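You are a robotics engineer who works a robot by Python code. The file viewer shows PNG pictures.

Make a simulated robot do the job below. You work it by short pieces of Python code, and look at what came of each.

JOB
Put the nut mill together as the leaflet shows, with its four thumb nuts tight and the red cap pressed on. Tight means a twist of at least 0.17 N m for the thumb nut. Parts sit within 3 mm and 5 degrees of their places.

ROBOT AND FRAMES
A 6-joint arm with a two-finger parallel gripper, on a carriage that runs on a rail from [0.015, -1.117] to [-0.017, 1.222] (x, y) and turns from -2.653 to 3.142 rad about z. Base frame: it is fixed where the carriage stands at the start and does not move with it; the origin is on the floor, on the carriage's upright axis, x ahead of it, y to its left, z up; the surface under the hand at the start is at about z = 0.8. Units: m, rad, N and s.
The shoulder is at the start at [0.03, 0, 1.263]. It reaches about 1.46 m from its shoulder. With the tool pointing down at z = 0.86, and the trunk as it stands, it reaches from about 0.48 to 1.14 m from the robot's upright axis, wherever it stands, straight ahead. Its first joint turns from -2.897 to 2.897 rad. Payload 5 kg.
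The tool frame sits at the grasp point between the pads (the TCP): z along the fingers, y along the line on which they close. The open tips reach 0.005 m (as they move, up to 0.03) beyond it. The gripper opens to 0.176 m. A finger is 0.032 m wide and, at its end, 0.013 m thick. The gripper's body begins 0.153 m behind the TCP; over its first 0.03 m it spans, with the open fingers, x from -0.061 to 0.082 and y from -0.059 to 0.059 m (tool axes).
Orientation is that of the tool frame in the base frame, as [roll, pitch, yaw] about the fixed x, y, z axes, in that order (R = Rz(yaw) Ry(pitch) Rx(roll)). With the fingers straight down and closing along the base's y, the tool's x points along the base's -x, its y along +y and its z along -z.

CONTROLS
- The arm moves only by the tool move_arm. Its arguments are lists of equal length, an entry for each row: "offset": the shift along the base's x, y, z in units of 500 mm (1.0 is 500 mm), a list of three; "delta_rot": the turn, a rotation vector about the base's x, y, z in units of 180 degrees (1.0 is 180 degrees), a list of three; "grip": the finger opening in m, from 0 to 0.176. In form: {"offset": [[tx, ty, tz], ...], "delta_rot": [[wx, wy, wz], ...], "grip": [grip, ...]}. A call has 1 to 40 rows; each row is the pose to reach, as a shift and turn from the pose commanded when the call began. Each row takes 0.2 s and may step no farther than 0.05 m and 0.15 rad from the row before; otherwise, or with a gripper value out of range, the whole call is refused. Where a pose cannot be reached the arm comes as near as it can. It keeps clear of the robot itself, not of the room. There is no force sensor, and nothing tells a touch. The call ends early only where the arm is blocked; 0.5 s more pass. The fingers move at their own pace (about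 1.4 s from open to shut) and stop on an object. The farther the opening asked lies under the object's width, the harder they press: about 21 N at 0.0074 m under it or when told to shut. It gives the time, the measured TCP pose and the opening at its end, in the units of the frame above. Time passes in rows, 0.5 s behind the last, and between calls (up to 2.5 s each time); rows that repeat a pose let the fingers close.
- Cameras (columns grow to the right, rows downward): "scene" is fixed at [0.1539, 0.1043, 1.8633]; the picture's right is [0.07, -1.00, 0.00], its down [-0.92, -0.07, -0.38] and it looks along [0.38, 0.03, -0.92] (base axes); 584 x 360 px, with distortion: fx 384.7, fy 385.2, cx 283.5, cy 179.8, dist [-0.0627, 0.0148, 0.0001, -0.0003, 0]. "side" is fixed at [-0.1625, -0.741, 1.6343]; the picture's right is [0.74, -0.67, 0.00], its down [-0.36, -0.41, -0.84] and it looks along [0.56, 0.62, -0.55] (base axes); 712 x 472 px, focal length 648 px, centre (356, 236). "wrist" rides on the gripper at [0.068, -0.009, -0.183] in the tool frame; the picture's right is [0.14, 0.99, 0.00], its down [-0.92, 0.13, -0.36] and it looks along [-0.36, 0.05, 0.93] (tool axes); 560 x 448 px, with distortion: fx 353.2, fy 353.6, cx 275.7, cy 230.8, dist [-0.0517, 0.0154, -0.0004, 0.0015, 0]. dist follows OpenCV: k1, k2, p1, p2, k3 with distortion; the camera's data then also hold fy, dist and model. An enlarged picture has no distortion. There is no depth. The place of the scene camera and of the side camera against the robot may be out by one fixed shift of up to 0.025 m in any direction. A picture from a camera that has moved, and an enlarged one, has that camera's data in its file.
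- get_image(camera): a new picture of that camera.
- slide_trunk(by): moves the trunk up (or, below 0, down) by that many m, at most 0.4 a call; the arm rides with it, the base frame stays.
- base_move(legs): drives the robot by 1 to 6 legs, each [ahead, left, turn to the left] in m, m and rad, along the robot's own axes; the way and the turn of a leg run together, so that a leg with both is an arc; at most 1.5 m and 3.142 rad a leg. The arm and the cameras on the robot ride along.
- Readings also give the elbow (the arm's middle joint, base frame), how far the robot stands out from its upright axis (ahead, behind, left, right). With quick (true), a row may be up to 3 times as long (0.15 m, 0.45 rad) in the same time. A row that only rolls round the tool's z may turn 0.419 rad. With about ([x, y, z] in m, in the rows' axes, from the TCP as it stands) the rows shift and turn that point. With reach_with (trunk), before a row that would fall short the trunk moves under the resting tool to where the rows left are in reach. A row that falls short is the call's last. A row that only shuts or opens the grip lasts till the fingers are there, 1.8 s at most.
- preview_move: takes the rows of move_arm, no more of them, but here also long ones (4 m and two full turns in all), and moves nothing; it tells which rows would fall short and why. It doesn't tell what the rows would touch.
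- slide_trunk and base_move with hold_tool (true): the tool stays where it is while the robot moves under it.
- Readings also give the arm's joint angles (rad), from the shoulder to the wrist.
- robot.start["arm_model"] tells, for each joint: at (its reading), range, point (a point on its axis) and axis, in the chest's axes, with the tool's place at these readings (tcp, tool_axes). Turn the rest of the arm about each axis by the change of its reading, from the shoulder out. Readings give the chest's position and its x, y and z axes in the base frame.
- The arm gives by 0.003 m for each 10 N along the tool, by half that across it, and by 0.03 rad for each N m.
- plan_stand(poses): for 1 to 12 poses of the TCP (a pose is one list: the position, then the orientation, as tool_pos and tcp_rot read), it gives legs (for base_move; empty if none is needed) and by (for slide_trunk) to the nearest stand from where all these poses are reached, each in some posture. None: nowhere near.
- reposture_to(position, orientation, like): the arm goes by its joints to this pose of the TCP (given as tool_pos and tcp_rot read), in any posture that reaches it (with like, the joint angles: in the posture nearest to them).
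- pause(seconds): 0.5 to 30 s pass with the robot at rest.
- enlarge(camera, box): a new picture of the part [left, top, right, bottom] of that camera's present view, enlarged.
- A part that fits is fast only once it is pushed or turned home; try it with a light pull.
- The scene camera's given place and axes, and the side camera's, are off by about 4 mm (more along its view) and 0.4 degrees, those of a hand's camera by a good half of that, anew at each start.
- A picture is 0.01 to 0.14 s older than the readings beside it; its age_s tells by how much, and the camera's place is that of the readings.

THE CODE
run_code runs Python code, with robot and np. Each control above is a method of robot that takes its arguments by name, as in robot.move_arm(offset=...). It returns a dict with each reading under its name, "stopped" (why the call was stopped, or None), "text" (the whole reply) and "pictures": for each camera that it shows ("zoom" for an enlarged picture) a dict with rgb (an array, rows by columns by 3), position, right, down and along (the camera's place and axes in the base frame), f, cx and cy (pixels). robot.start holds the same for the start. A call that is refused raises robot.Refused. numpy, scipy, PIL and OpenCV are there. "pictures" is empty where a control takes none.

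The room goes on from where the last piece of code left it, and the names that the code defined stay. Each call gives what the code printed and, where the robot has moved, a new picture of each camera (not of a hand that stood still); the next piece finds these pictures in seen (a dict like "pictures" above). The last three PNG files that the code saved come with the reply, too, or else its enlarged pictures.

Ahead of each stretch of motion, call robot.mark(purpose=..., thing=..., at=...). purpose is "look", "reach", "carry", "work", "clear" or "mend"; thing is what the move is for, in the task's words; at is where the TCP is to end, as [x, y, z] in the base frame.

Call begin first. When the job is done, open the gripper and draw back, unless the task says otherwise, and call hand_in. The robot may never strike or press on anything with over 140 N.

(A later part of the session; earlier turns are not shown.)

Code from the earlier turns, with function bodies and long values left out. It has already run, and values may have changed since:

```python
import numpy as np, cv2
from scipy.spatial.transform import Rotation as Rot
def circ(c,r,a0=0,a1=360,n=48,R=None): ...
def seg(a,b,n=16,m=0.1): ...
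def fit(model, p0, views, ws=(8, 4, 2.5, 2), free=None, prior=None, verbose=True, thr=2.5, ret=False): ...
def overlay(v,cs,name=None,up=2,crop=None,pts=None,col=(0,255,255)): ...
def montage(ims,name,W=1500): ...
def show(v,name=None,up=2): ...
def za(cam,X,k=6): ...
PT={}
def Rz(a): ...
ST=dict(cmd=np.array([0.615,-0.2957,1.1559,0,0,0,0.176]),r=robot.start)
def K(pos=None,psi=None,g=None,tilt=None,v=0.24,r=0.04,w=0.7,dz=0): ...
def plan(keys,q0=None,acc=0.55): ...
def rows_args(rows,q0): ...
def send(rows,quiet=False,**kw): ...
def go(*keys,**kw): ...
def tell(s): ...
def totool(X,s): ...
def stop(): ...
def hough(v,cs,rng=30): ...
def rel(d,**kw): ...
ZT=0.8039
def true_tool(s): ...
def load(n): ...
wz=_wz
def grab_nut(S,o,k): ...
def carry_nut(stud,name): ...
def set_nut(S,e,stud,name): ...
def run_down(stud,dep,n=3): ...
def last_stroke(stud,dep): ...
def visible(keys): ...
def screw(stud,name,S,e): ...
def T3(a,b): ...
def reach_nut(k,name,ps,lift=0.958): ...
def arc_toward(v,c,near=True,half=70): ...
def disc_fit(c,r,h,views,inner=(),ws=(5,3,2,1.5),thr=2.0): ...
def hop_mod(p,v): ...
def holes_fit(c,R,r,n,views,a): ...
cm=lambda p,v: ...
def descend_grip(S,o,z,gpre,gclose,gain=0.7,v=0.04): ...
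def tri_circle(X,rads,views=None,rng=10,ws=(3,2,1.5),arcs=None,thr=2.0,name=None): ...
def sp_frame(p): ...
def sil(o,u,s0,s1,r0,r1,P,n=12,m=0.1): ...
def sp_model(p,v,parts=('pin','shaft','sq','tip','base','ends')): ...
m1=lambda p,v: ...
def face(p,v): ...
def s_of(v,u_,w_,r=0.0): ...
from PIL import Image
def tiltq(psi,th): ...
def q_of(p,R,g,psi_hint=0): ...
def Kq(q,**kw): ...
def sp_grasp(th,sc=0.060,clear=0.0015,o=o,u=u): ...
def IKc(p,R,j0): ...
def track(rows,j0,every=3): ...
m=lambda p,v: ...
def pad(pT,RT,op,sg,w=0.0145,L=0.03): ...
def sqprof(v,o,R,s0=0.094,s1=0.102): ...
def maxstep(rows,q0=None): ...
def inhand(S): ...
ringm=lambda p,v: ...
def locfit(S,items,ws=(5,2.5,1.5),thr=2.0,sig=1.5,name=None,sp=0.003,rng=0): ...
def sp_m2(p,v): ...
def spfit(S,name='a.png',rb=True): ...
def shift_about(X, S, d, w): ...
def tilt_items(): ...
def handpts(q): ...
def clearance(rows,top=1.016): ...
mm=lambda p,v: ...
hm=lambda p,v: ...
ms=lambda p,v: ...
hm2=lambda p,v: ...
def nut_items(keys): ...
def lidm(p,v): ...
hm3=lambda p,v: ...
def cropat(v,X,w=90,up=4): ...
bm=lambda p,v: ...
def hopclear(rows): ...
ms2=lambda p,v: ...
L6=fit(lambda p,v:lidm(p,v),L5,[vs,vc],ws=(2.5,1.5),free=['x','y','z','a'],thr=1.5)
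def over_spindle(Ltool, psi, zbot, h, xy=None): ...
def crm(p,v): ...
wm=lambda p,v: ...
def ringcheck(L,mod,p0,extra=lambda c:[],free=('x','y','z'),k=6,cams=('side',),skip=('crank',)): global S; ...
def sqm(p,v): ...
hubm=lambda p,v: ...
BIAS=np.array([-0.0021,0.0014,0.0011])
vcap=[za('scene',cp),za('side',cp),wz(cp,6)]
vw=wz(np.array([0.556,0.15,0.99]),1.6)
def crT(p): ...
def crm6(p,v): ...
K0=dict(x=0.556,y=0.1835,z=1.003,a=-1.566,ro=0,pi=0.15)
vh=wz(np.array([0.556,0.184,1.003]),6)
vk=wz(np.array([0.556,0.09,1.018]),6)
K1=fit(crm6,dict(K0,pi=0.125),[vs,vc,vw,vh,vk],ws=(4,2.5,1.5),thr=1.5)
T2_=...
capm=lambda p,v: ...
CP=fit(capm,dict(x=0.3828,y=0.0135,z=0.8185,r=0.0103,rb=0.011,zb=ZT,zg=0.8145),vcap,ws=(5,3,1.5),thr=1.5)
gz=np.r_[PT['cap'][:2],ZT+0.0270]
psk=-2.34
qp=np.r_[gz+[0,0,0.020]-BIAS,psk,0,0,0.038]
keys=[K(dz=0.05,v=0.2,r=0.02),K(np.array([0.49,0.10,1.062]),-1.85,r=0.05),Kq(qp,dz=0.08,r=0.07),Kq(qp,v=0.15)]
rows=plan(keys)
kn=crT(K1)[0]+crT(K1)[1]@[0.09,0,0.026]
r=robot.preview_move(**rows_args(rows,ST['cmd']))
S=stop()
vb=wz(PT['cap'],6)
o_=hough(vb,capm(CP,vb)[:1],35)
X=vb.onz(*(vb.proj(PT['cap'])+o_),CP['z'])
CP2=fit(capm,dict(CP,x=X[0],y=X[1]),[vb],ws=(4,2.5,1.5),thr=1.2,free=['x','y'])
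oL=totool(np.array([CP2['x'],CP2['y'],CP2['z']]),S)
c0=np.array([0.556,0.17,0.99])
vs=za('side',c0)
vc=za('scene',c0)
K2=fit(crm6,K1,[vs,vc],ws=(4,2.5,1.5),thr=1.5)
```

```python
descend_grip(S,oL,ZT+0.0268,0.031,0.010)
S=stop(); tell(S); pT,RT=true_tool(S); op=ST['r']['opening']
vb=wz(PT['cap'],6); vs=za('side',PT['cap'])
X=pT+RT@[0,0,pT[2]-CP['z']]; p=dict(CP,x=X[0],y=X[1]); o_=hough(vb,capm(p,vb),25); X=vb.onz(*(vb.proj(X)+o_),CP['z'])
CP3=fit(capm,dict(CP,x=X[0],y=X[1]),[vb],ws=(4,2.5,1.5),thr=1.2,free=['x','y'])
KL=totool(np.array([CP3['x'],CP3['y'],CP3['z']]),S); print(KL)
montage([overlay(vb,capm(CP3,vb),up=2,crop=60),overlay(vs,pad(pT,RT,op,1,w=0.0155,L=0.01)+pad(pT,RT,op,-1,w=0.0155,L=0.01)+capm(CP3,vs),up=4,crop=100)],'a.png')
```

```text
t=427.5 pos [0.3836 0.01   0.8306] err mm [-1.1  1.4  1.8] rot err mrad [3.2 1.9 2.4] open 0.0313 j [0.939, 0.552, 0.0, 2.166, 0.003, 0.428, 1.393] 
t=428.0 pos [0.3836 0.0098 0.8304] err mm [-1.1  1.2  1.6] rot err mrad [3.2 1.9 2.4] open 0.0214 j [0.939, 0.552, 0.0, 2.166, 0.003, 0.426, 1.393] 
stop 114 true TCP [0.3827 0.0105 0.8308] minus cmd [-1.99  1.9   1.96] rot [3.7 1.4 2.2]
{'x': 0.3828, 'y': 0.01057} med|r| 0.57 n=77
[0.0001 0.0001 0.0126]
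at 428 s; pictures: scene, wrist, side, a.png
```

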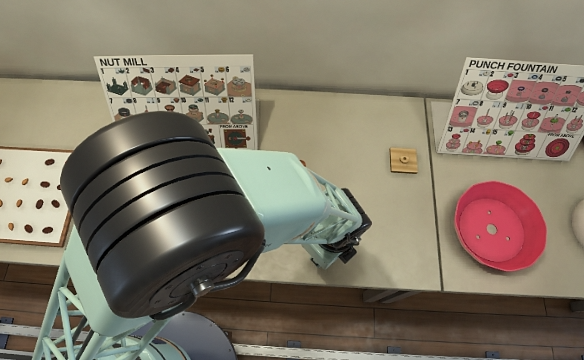

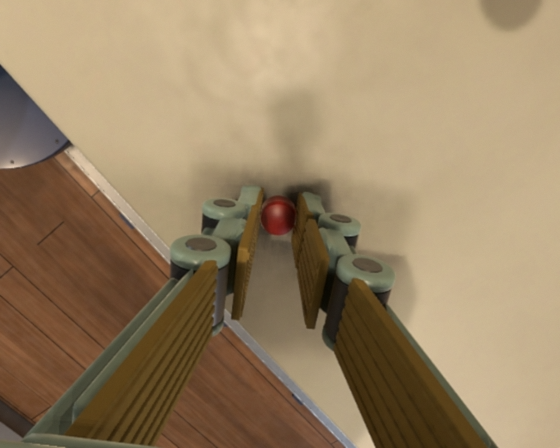

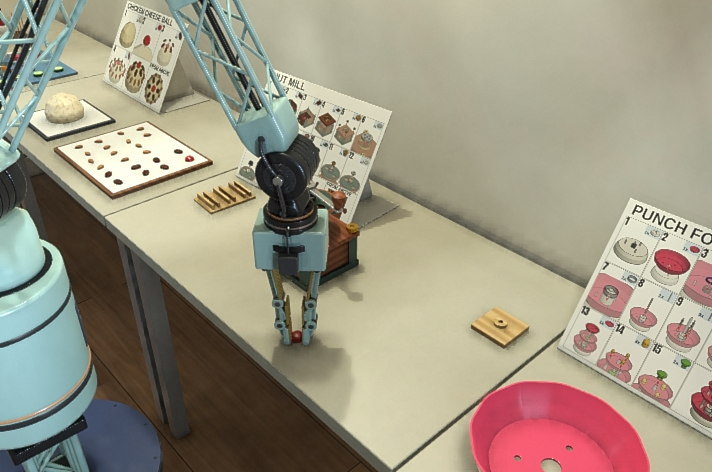

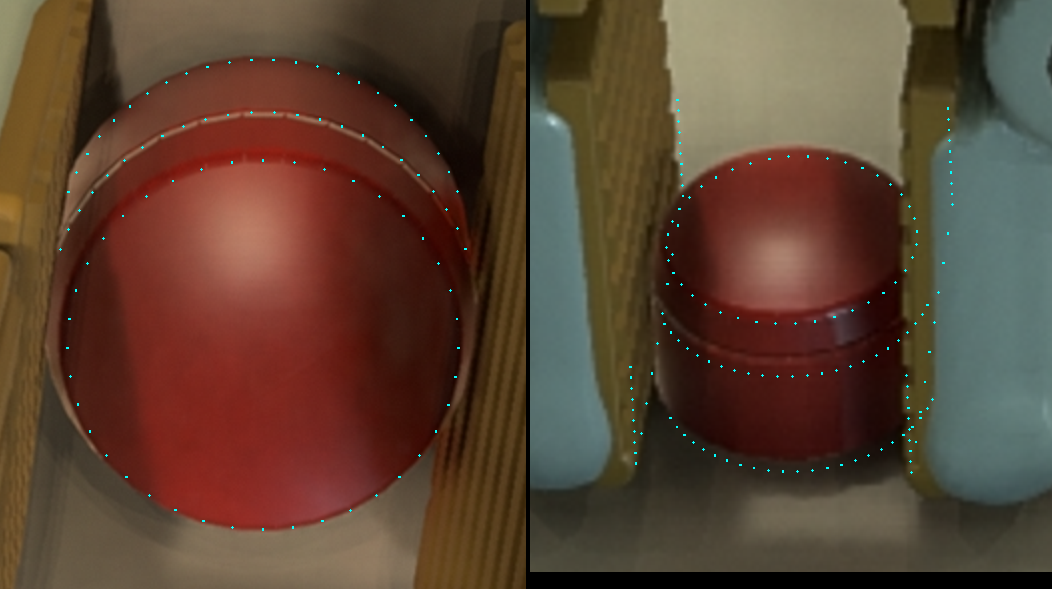

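```python
BIAS=np.array([-0.0015,0.0018,0.0010])
tq=over_spindle(KL,psk,1.0168,0.0142); zt=tq[2]+0.018
keys=[K(dz=0.03,v=0.1,r=0.02),K(np.array([0.45,0.085,zt]),r=0.07),K(np.r_[tq[:2],zt],r=0.01,v=0.2),K(tq,v=0.04)]
rows=plan(keys); print(len(rows),maxstep(rows),hopclear(rows))
kc=[round(1000*np.hypot(np.clip(np.hypot(*(handpts(q)[:,:2]-kn[:2]).T)-0.016,0,9),np.clip(handpts(q)[:,2]-1.021,0,9)).min()) for q in rows]; print(kc)
assert hopclear(rows)>25 and min(kc)>18
robot.mark(purpose='carry',thing='red cap',at=[float(x) for x in tq])
send(rows)
def capm2(p,v):
    return capm(dict(p,zb=p['z']-0.01423,zg=p['z']-0.00443),v)
c=ringcheck(KL,capm2,CP3,cams=('side','scene'),free=('x','y'))
vs=za('side',c); vb=wz(c,6)
CP4=fit(capm2,dict(CP3,x=c[0],y=c[1],z=c[2]),[vs,vb],ws=(3,2,1.5),thr=1.5,free=['x','y','z']); c4=np.array([CP4['x'],CP4['y'],CP4['z']]); print(totool(c4,S),1000*(c4-PT['tip']))
overlay(vs,capm2(CP4,vs)+crm6(K2,vs)[:1]+sil(PT['tip'],np.array([0,-0.018,1.]),-0.009,-0.002,0.003,0.003,vs.pose()[0],6),'b.png',up=6,crop=150)
```

```text
13 (np.float64(0.04592389958327839), 0.0) 59
[77, 75, 74, 79, 97, 85, 65, 49, 37, 36, 49, 51, 49]
t=431.0 pos [0.5569 0.1847 1.0433] err mm [-0.4  2.2  0.7] rot err mrad [4.7 0.5 0.4] open 0.0214 j [0.539, 0.305, 0.0, 1.977, 0.005, 0.86, 1.794] 
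['block', 'nutBL', 'nutBR', 'nutFL']
[-0.3 -0.3 -0.1 -0.3  0.3  0.4 -0.1 -0.  -0.4 -0.4  0.  -0.5  0.7  0.1]
locfit med px 0.31 [30, 30, 30, 30]
stop 115 true TCP [0.5566 0.1855 1.0432] minus cmd [-0.72  3.    0.6 ] rot [ 6.3 -0.5  0.8]
{'x': 0.55677, 'y': 0.18571} med|r| 0.66 n=77
in hand [0.0002 0.     0.0126] minus tip [ 0.8193  1.3761 17.0959] z 1.0305958537299944
{'x': 0.55689, 'y': 0.18588, 'z': 1.03133} med|r| 0.54 n=164
[ 0.0004 -0.      0.0119] [ 0.9411  1.5483 17.827 ]
at 431 s; pictures: scene, wrist, side, a.png, b.png
```

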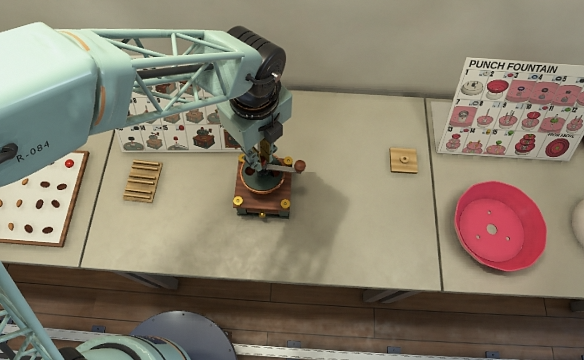

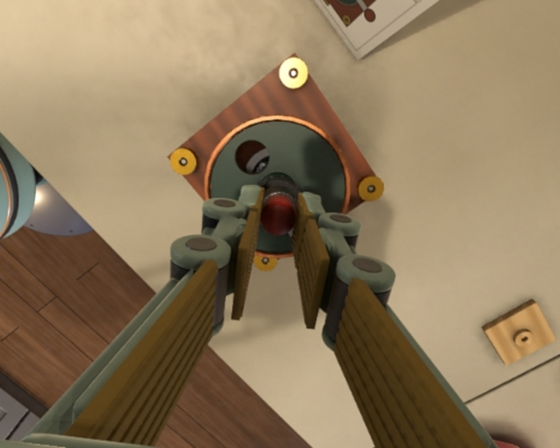

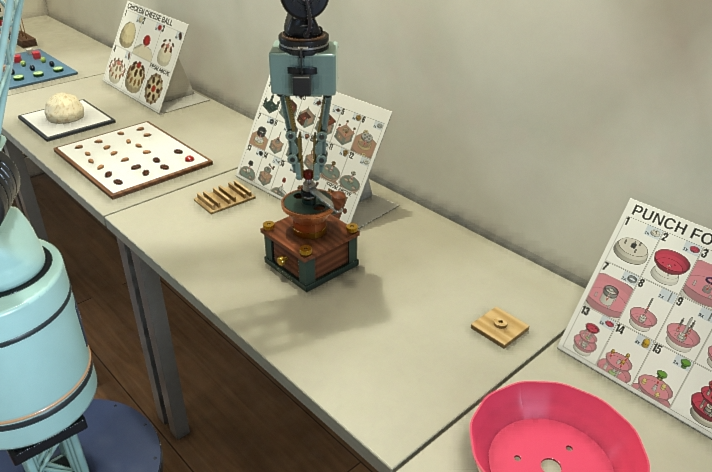

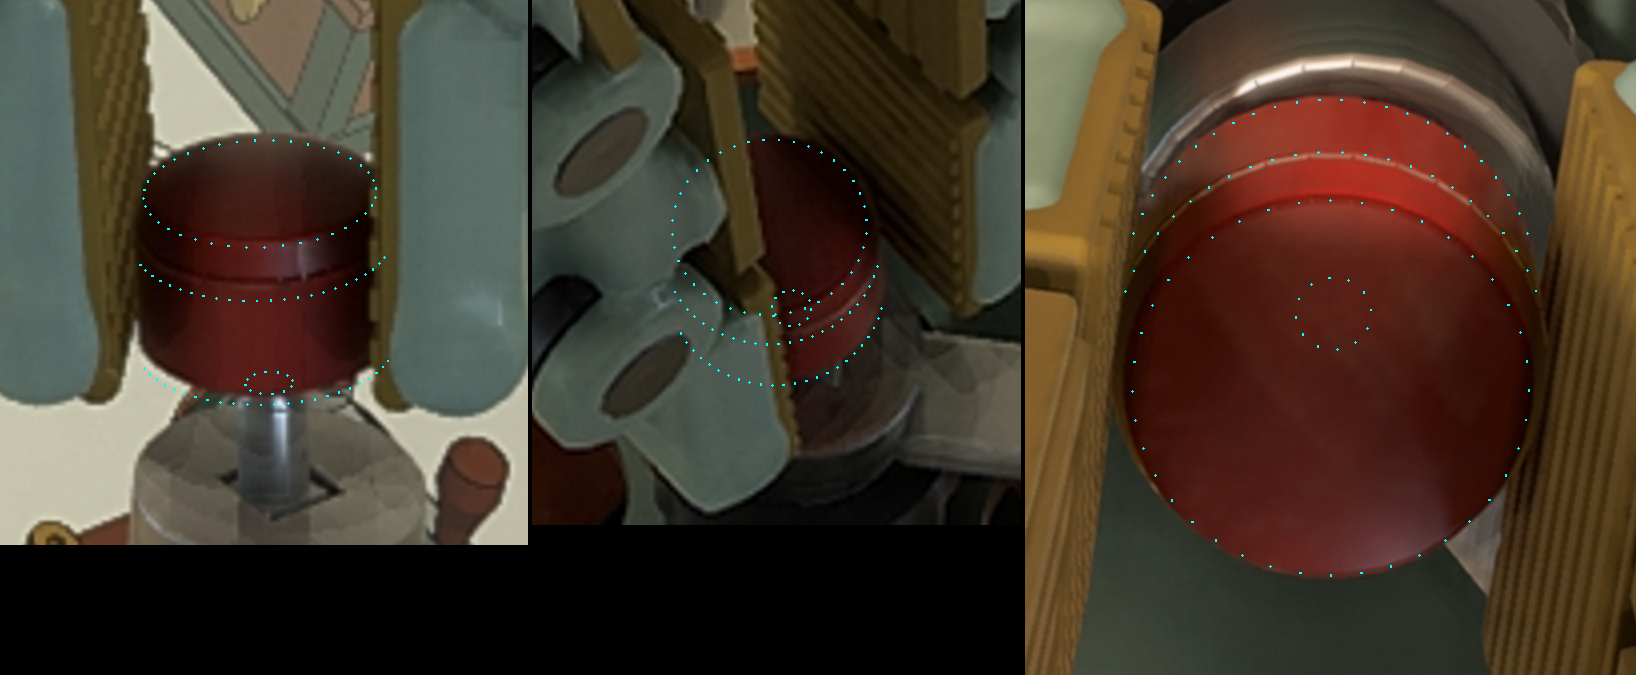

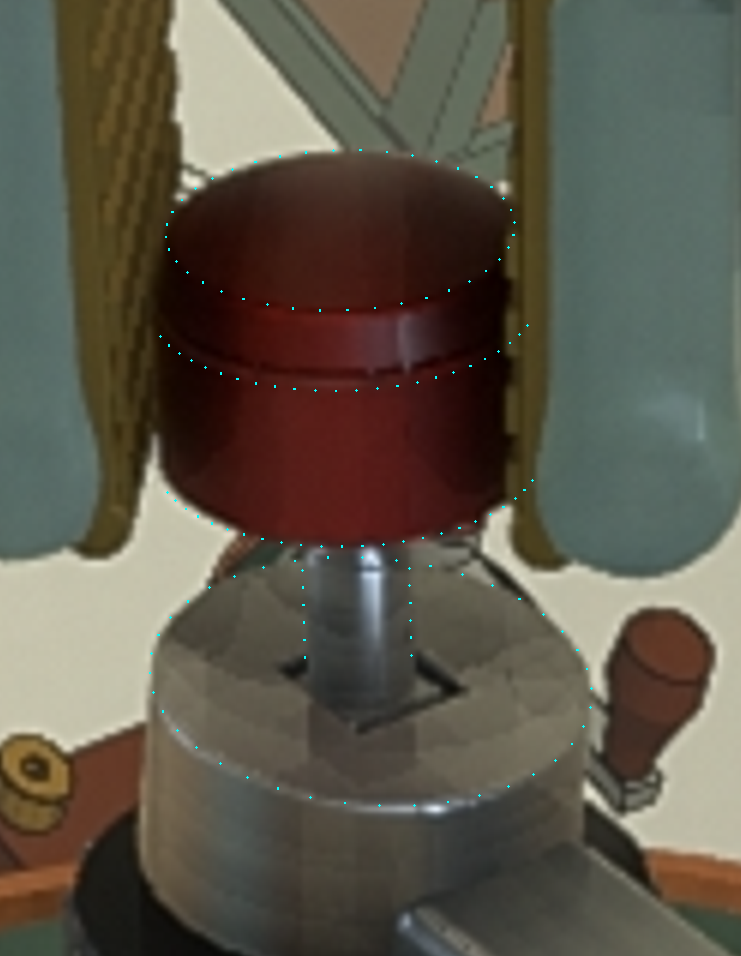

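```python
KL=totool(c4,S); PT['tip']=np.array([0.5561,0.1842,1.0135])
go(rel([-0.0005,-0.0011,-0.0022],v=0.01))
c=ringcheck(KL,capm2,CP3,cams=('side',),free=('x','y','z'))
```

```text
t=431.9 pos [0.5564 0.184  1.0398] err mm [-0.4  2.6 -0.6] rot err mrad [3.2 1.9 2.4] open 0.0214 j [0.541, 0.307, 0.0, 1.983, 0.003, 0.853, 1.792] 
['block', 'nutBL', 'nutBR', 'nutFL']
[ 0.  -0.3 -0.1 -0.2  0.2  0.4 -0.2  0.  -0.1  0.2 -0.3 -0.1  0.1  0.2]
locfit med px 0.30 [30, 30, 30, 30]
stop 116 true TCP [0.5555 0.1843 1.0411] minus cmd [-1.36  2.83  0.69] rot [4.4 0.6 1.6]
{'x': 0.55566, 'y': 0.18463, 'z': 1.02913} med|r| 0.55 n=164
in hand [ 0.0004 -0.0001  0.012 ] minus tip [-0.4424  0.4321 15.6336] z 1.0291336024245041
at 432 s; pictures: scene, wrist, side, a.png
```

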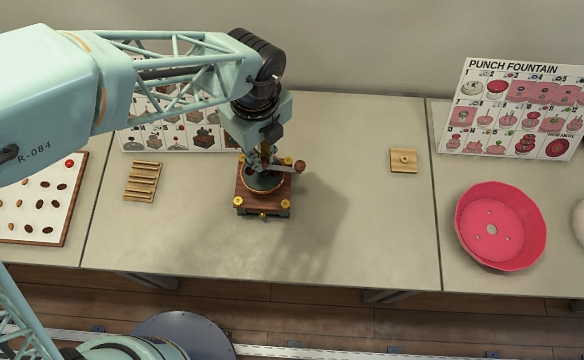

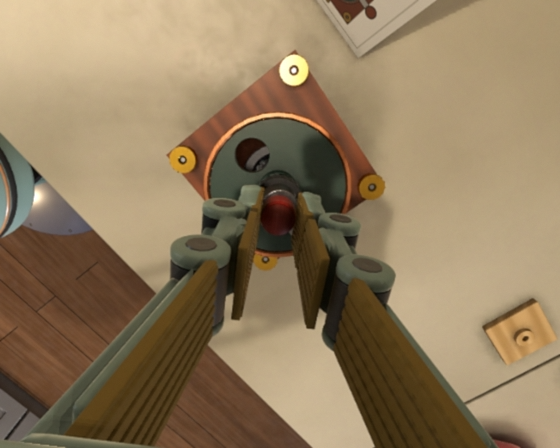

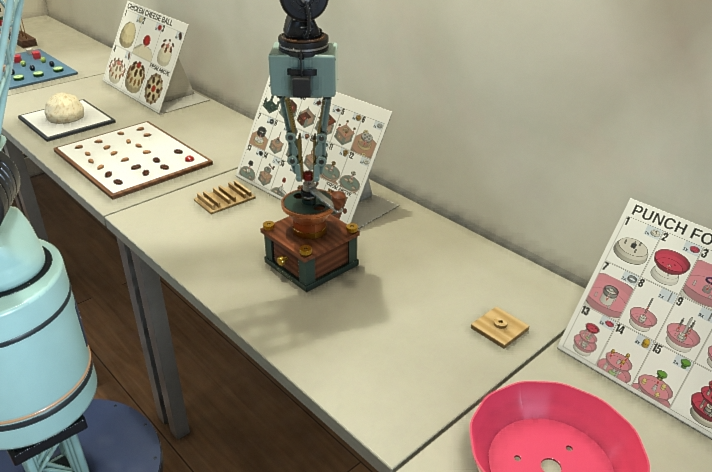

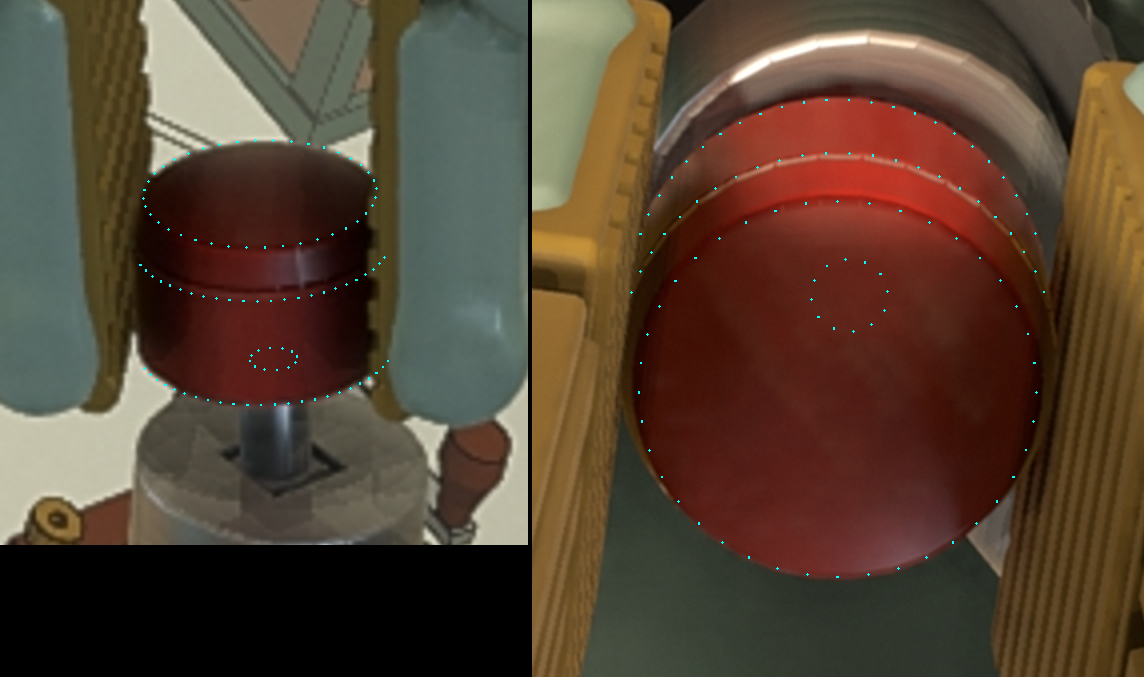

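```python
robot.mark(purpose='work',thing='red cap',at=[float(x) for x in ST['cmd'][:3]+[0.0003,0.0013,-0.013]])
go(rel([0.0002,0.0,-0.0055],v=0.012,r=0.002),rel([0.0003,0.0013,-0.0130],v=0.012))
c=ringcheck(KL,capm2,CP3,cams=('side','scene'),free=('x','y'))
c0=np.array([0.556,0.17,0.99]); vs=za('side',c0); vc=za('scene',c0); show(vs,'b.png',2)
```

```text
t=433.3 pos [0.5568 0.1848 1.0295] err mm [-0.3  2.1  2.1] rot err mrad [3.2 1.9 2.4] open 0.0214 j [0.539, 0.318, 0.0, 1.995, 0.003, 0.831, 1.792] 
['block', 'nutBL', 'nutBR', 'nutFL']
[-0.  -0.   0.1  0.   0.   0.1 -0.1 -0.1 -0.1  0.  -0.2 -0.   0.1 -0.1]
locfit med px 0.31 [30, 30, 30, 30]
stop 117 true TCP [0.5558 0.1853 1.0298] minus cmd [-1.37  2.55  2.34] rot [4.8 0.5 1.4]
{'x': 0.556, 'y': 0.18567} med|r| 0.64 n=82
in hand [ 0.0004 -0.0001  0.0119] minus tip [-0.1039  1.4683  4.3726] z 1.0178726448334336
at 433 s; pictures: scene, wrist, side, a.png, b.png
```

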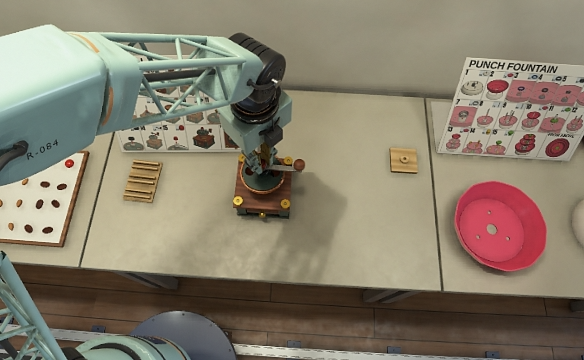

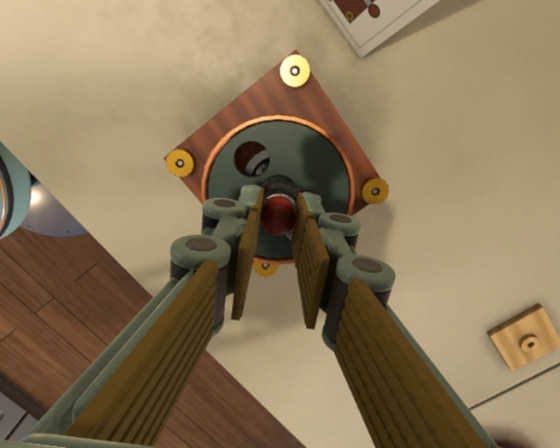

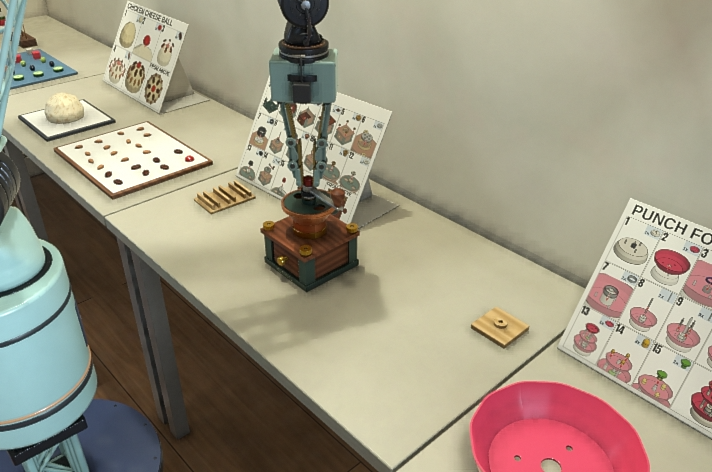

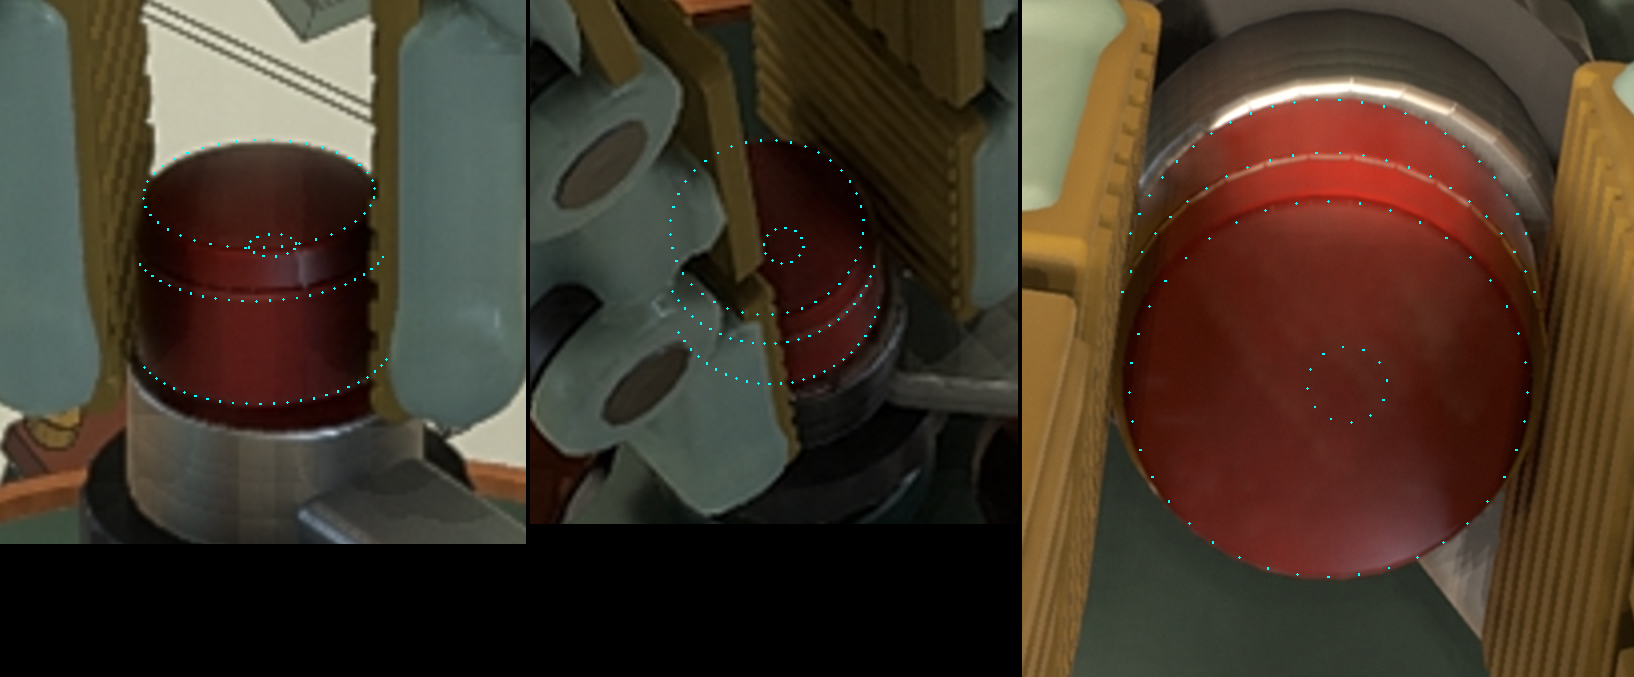

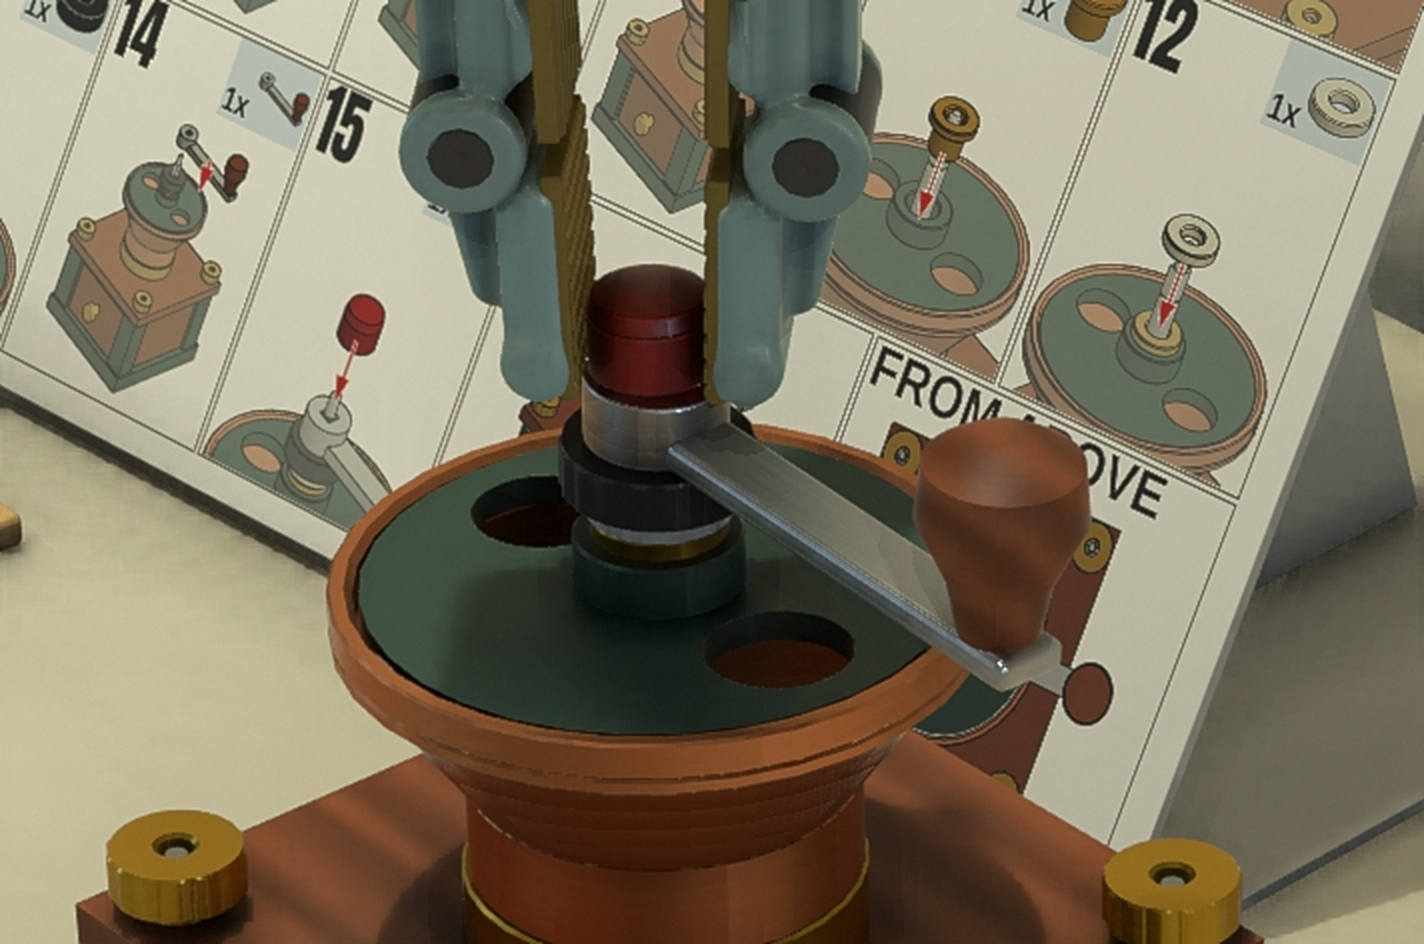

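```python
go(rel([0.0,0.0003,-0.005],v=0.01))
c=ringcheck(KL,capm2,CP3,cams=('side',),free=('x','y','z'))
def crfit(K0,extra=()):
    c0=np.array([0.556,0.17,0.99]); vs=za('side',c0); vc=za('scene',c0)
    kc=crT(K0)[0]+crT(K0)[1]@[0.09,0,0.02583]
    X,ims=tri_circle(kc,[0.01343],views=[vs,vc],rng=25,thr=1.5)
    return X,vs,vc
X,vs,vc=crfit(dict(K2,pi=0.04,y=0.1855,z=1.002)); print('knob',X)
overlay(vs,[circ(X,0.01343)],'b.png',up=2)
```

```text
t=434.2 pos [0.5574 0.1845 1.0289] err mm [0.3 1.5 6.5] rot err mrad [ 3.3 -0.9  6.4] open 0.0214 j [0.539, 0.319, 0.0, 1.997, 0.005, 0.829, 1.789] 
['block', 'nutBL', 'nutBR', 'nutFL']
[-0.4 -0.2  0.3 -0.3  0.2  0.4 -0.3  0.1 -0.2  0.  -0.  -0.3  0.9 -0.3]
locfit med px 0.33 [30, 30, 30, 30]
stop 118 true TCP [0.5559 0.1852 1.0286] minus cmd [-1.21  2.22  6.19] rot [ 5.2 -1.   3.5]
{'x': 0.55618, 'y': 0.18567, 'z': 1.01767} med|r| 0.38 n=163
in hand [ 0.0004 -0.0001  0.0109] minus tip [0.0775 1.4659 4.1709] z 1.0176708789693834
tri {'x': 0.55528, 'y': 0.09359, 'z': 1.02368, 'r0': 0.01343} [0.0001 0.0001]
knob [0.5553 0.0936 1.0237]
at 434 s; pictures: scene, wrist, side, a.png, b.png
```

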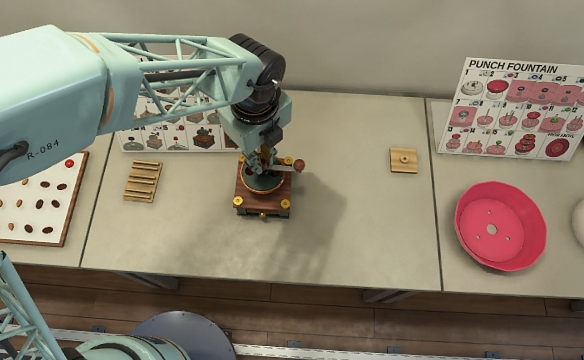

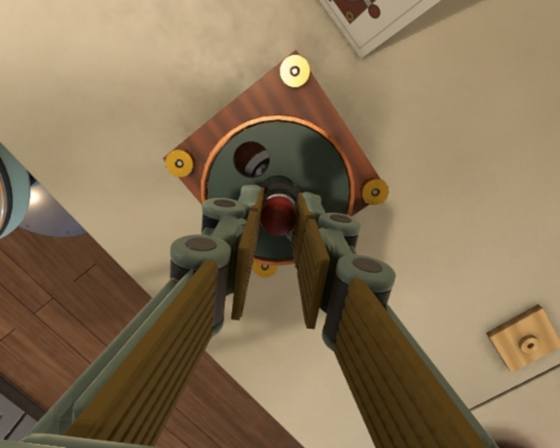

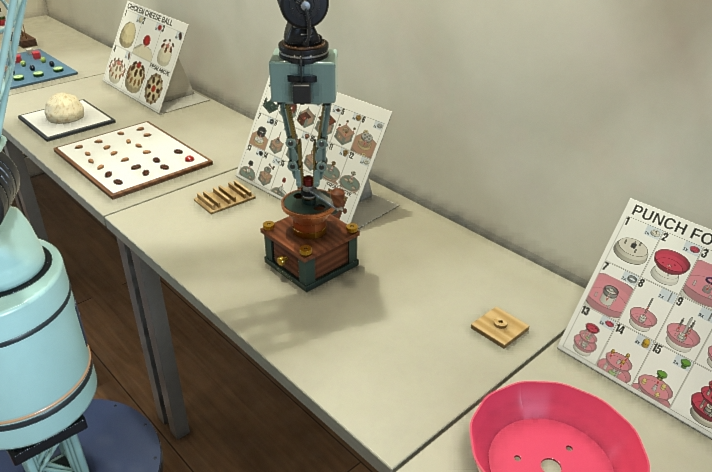

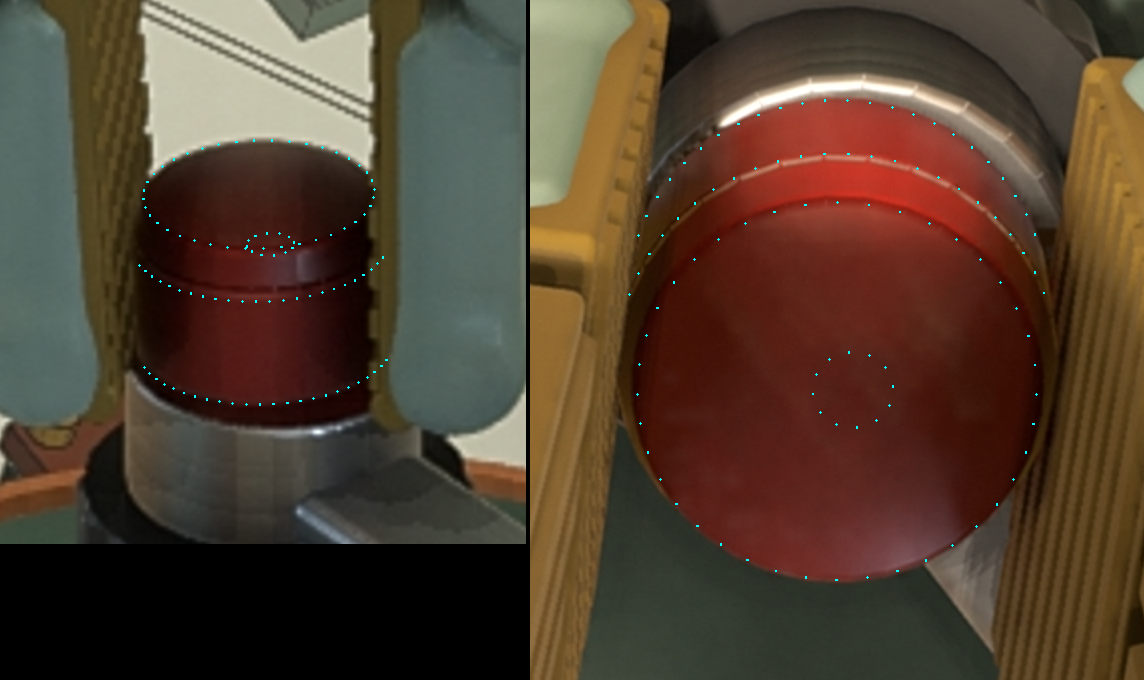

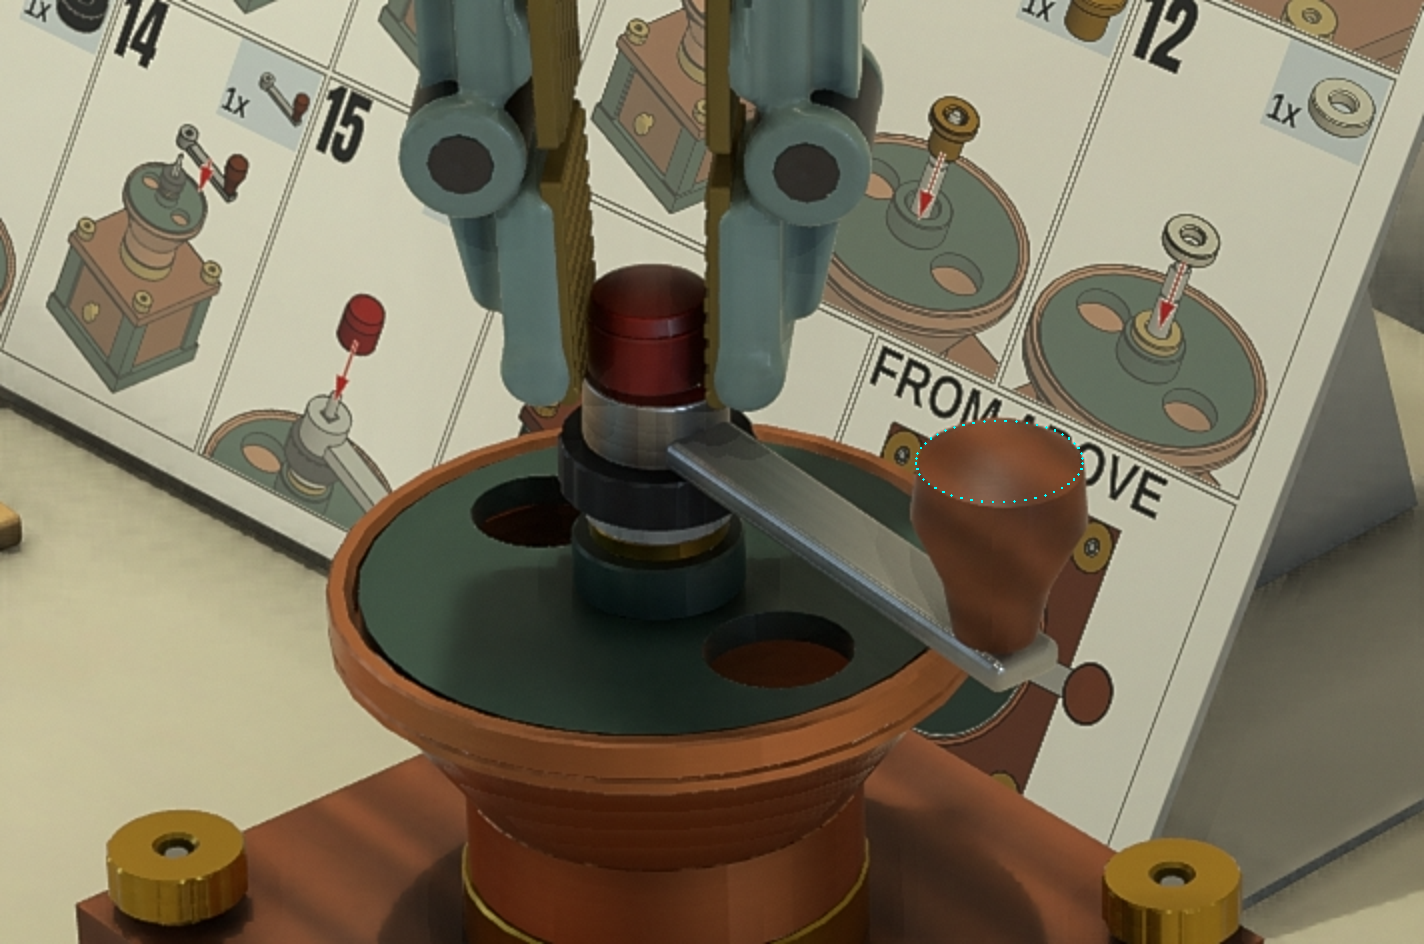

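```python
vs0=vs; knob0=X
go(rel([0.0,0.0,0.0085],v=0.015))
c=ringcheck(KL,capm2,CP3,cams=('side',),free=('x','y','z'))
X,vs,vc=crfit(dict(K2,pi=0.05,y=0.1855,z=1.003)); print('knob',X,1000*(X-knob0))
bx=(250,110,420,330)
montage([Image.fromarray(v.img).crop(bx).resize((850,1100),Image.BICUBIC) for v in (vs0,vs)],'b.png',W=1800)
```

```text
t=435.3 pos [0.5552 0.1843 1.0315] err mm [-1.9  1.3  0.6] rot err mrad [3.2 1.9 4.4] open 0.0214 j [0.541, 0.316, 0.0, 1.993, 0.005, 0.836, 1.791] 
['block', 'nutBL', 'nutBR', 'nutFL']
[-0.3 -0.2  0.2 -0.1  0.1  0.2 -0.   0.   0.3 -0.3  0.5 -0.4  0.4 -0.1]
locfit med px 0.34 [30, 30, 30, 30]
stop 119 true TCP [0.5552 0.1846 1.0312] minus cmd [-1.93  1.62  0.27] rot [5.3 0.1 1.5]
{'x': 0.55569, 'y': 0.18498, 'z': 1.02028} med|r| 0.48 n=155
in hand [0.0005 0.0001 0.0109] minus tip [-0.4117  0.7812  6.7812] z 1.0202812071602232
tri {'x': 0.55432, 'y': 0.09293, 'z': 1.02453, 'r0': 0.01347} [0.0001 0.0001]
knob [0.5543 0.0929 1.0245] [-0.9567 -0.6531  0.8534]
at 435 s; pictures: scene, wrist, side, a.png, b.png
```

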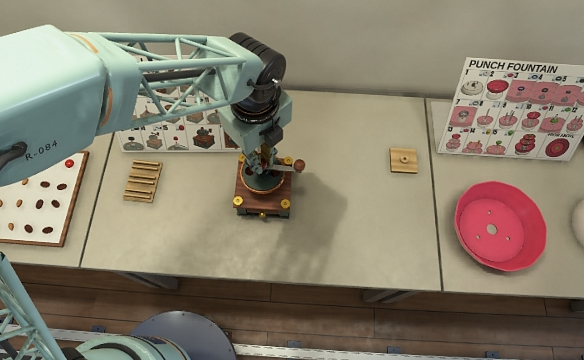

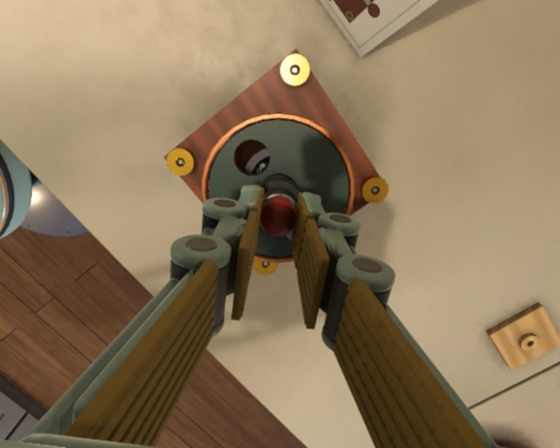

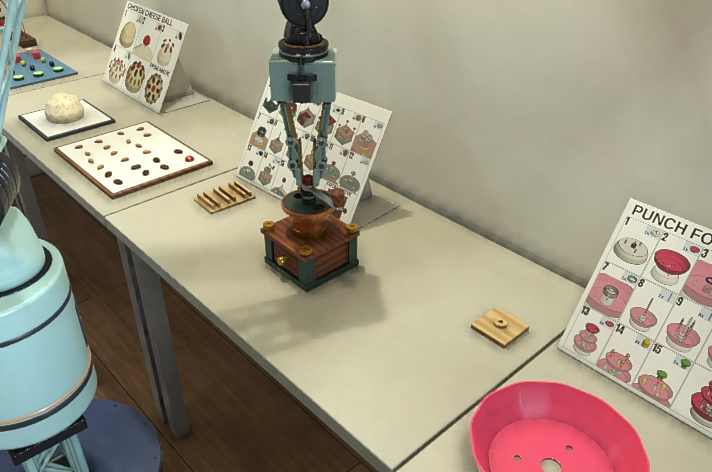

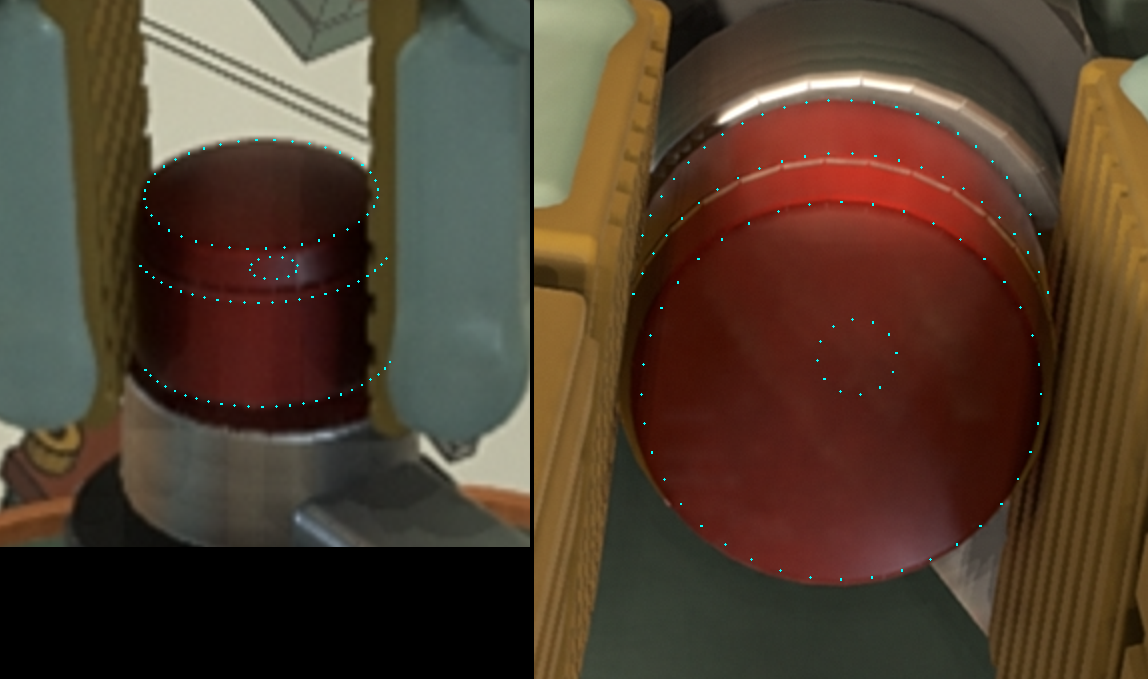

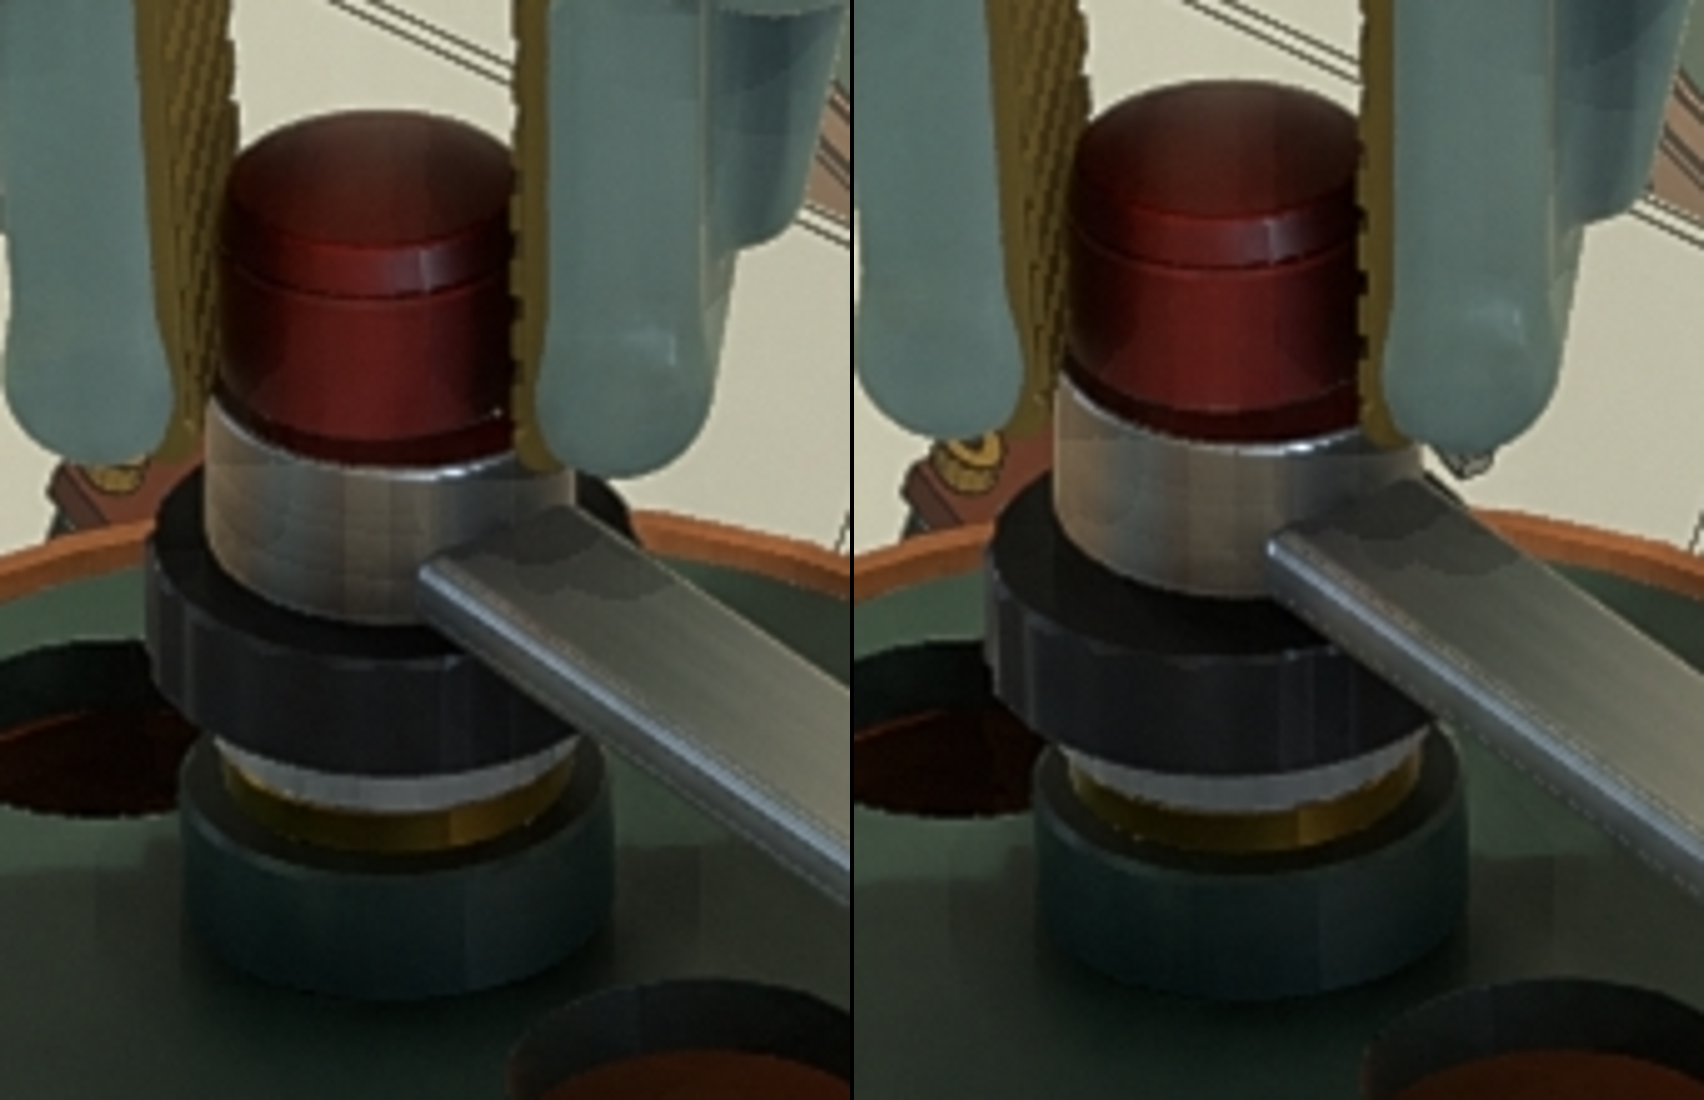

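```python
go(rel([0.0004,0.0026,-0.0008],v=0.008,r=0.001),rel([0.0004,0.0024,-0.0034],v=0.008))
c=ringcheck(KL+[0,0,-0.001],capm2,CP3,cams=('side',),free=('x','y','z'))
X,vs,vc=crfit(dict(K2,pi=0.04,y=0.187,z=1.0025)); print('knob',X,1000*(X-knob0))
L7=fit(lambda p,v:lidm(p,v)[2:],L6,[vs,vc],ws=(3,2,1.5),free=['x','y','z','a'],thr=1.5)
overlay(vs,lidm(L7,vs)[2:]+[circ(X,0.01343)],'b.png',up=2)
```

```text
t=436.2 pos [0.5569 0.1854 1.0273] err mm [-0.6 -0.  -0.2] rot err mrad [1.8 0.5 2.4] open 0.0214 j [0.536, 0.318, 0.0, 1.997, 0.002, 0.827, 1.798] 
['block', 'nutBL', 'nutBR', 'nutFL']
[-0.1 -0.3  0.1 -0.4  0.1  0.5 -0.3  0.2 -0.5  0.5 -0.5 -0.1  0.4  0.2]
locfit med px 0.35 [30, 30, 30, 30]
stop 120 true TCP [0.5563 0.1866 1.0287] minus cmd [-1.26  1.22  1.21] rot [2.8 0.  1.3]
{'x': 0.55661, 'y': 0.18704, 'z': 1.01801} med|r| 0.41 n=161
in hand [ 0.0005 -0.      0.0107] minus tip [0.5096 2.8445 4.5081] z 1.018008082382035
tri {'x': 0.55724, 'y': 0.09416, 'z': 1.02233, 'r0': 0.01447} [0.0019 0.0019]
knob [0.5572 0.0942 1.0223] [ 1.9619  0.574  -1.3545]
{'x': 0.55613, 'y': 0.18601, 'z': 0.96156, 'a': -1.56348} med|r| 0.27 n=244
at 436 s; pictures: scene, wrist, side, a.png, b.png
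```

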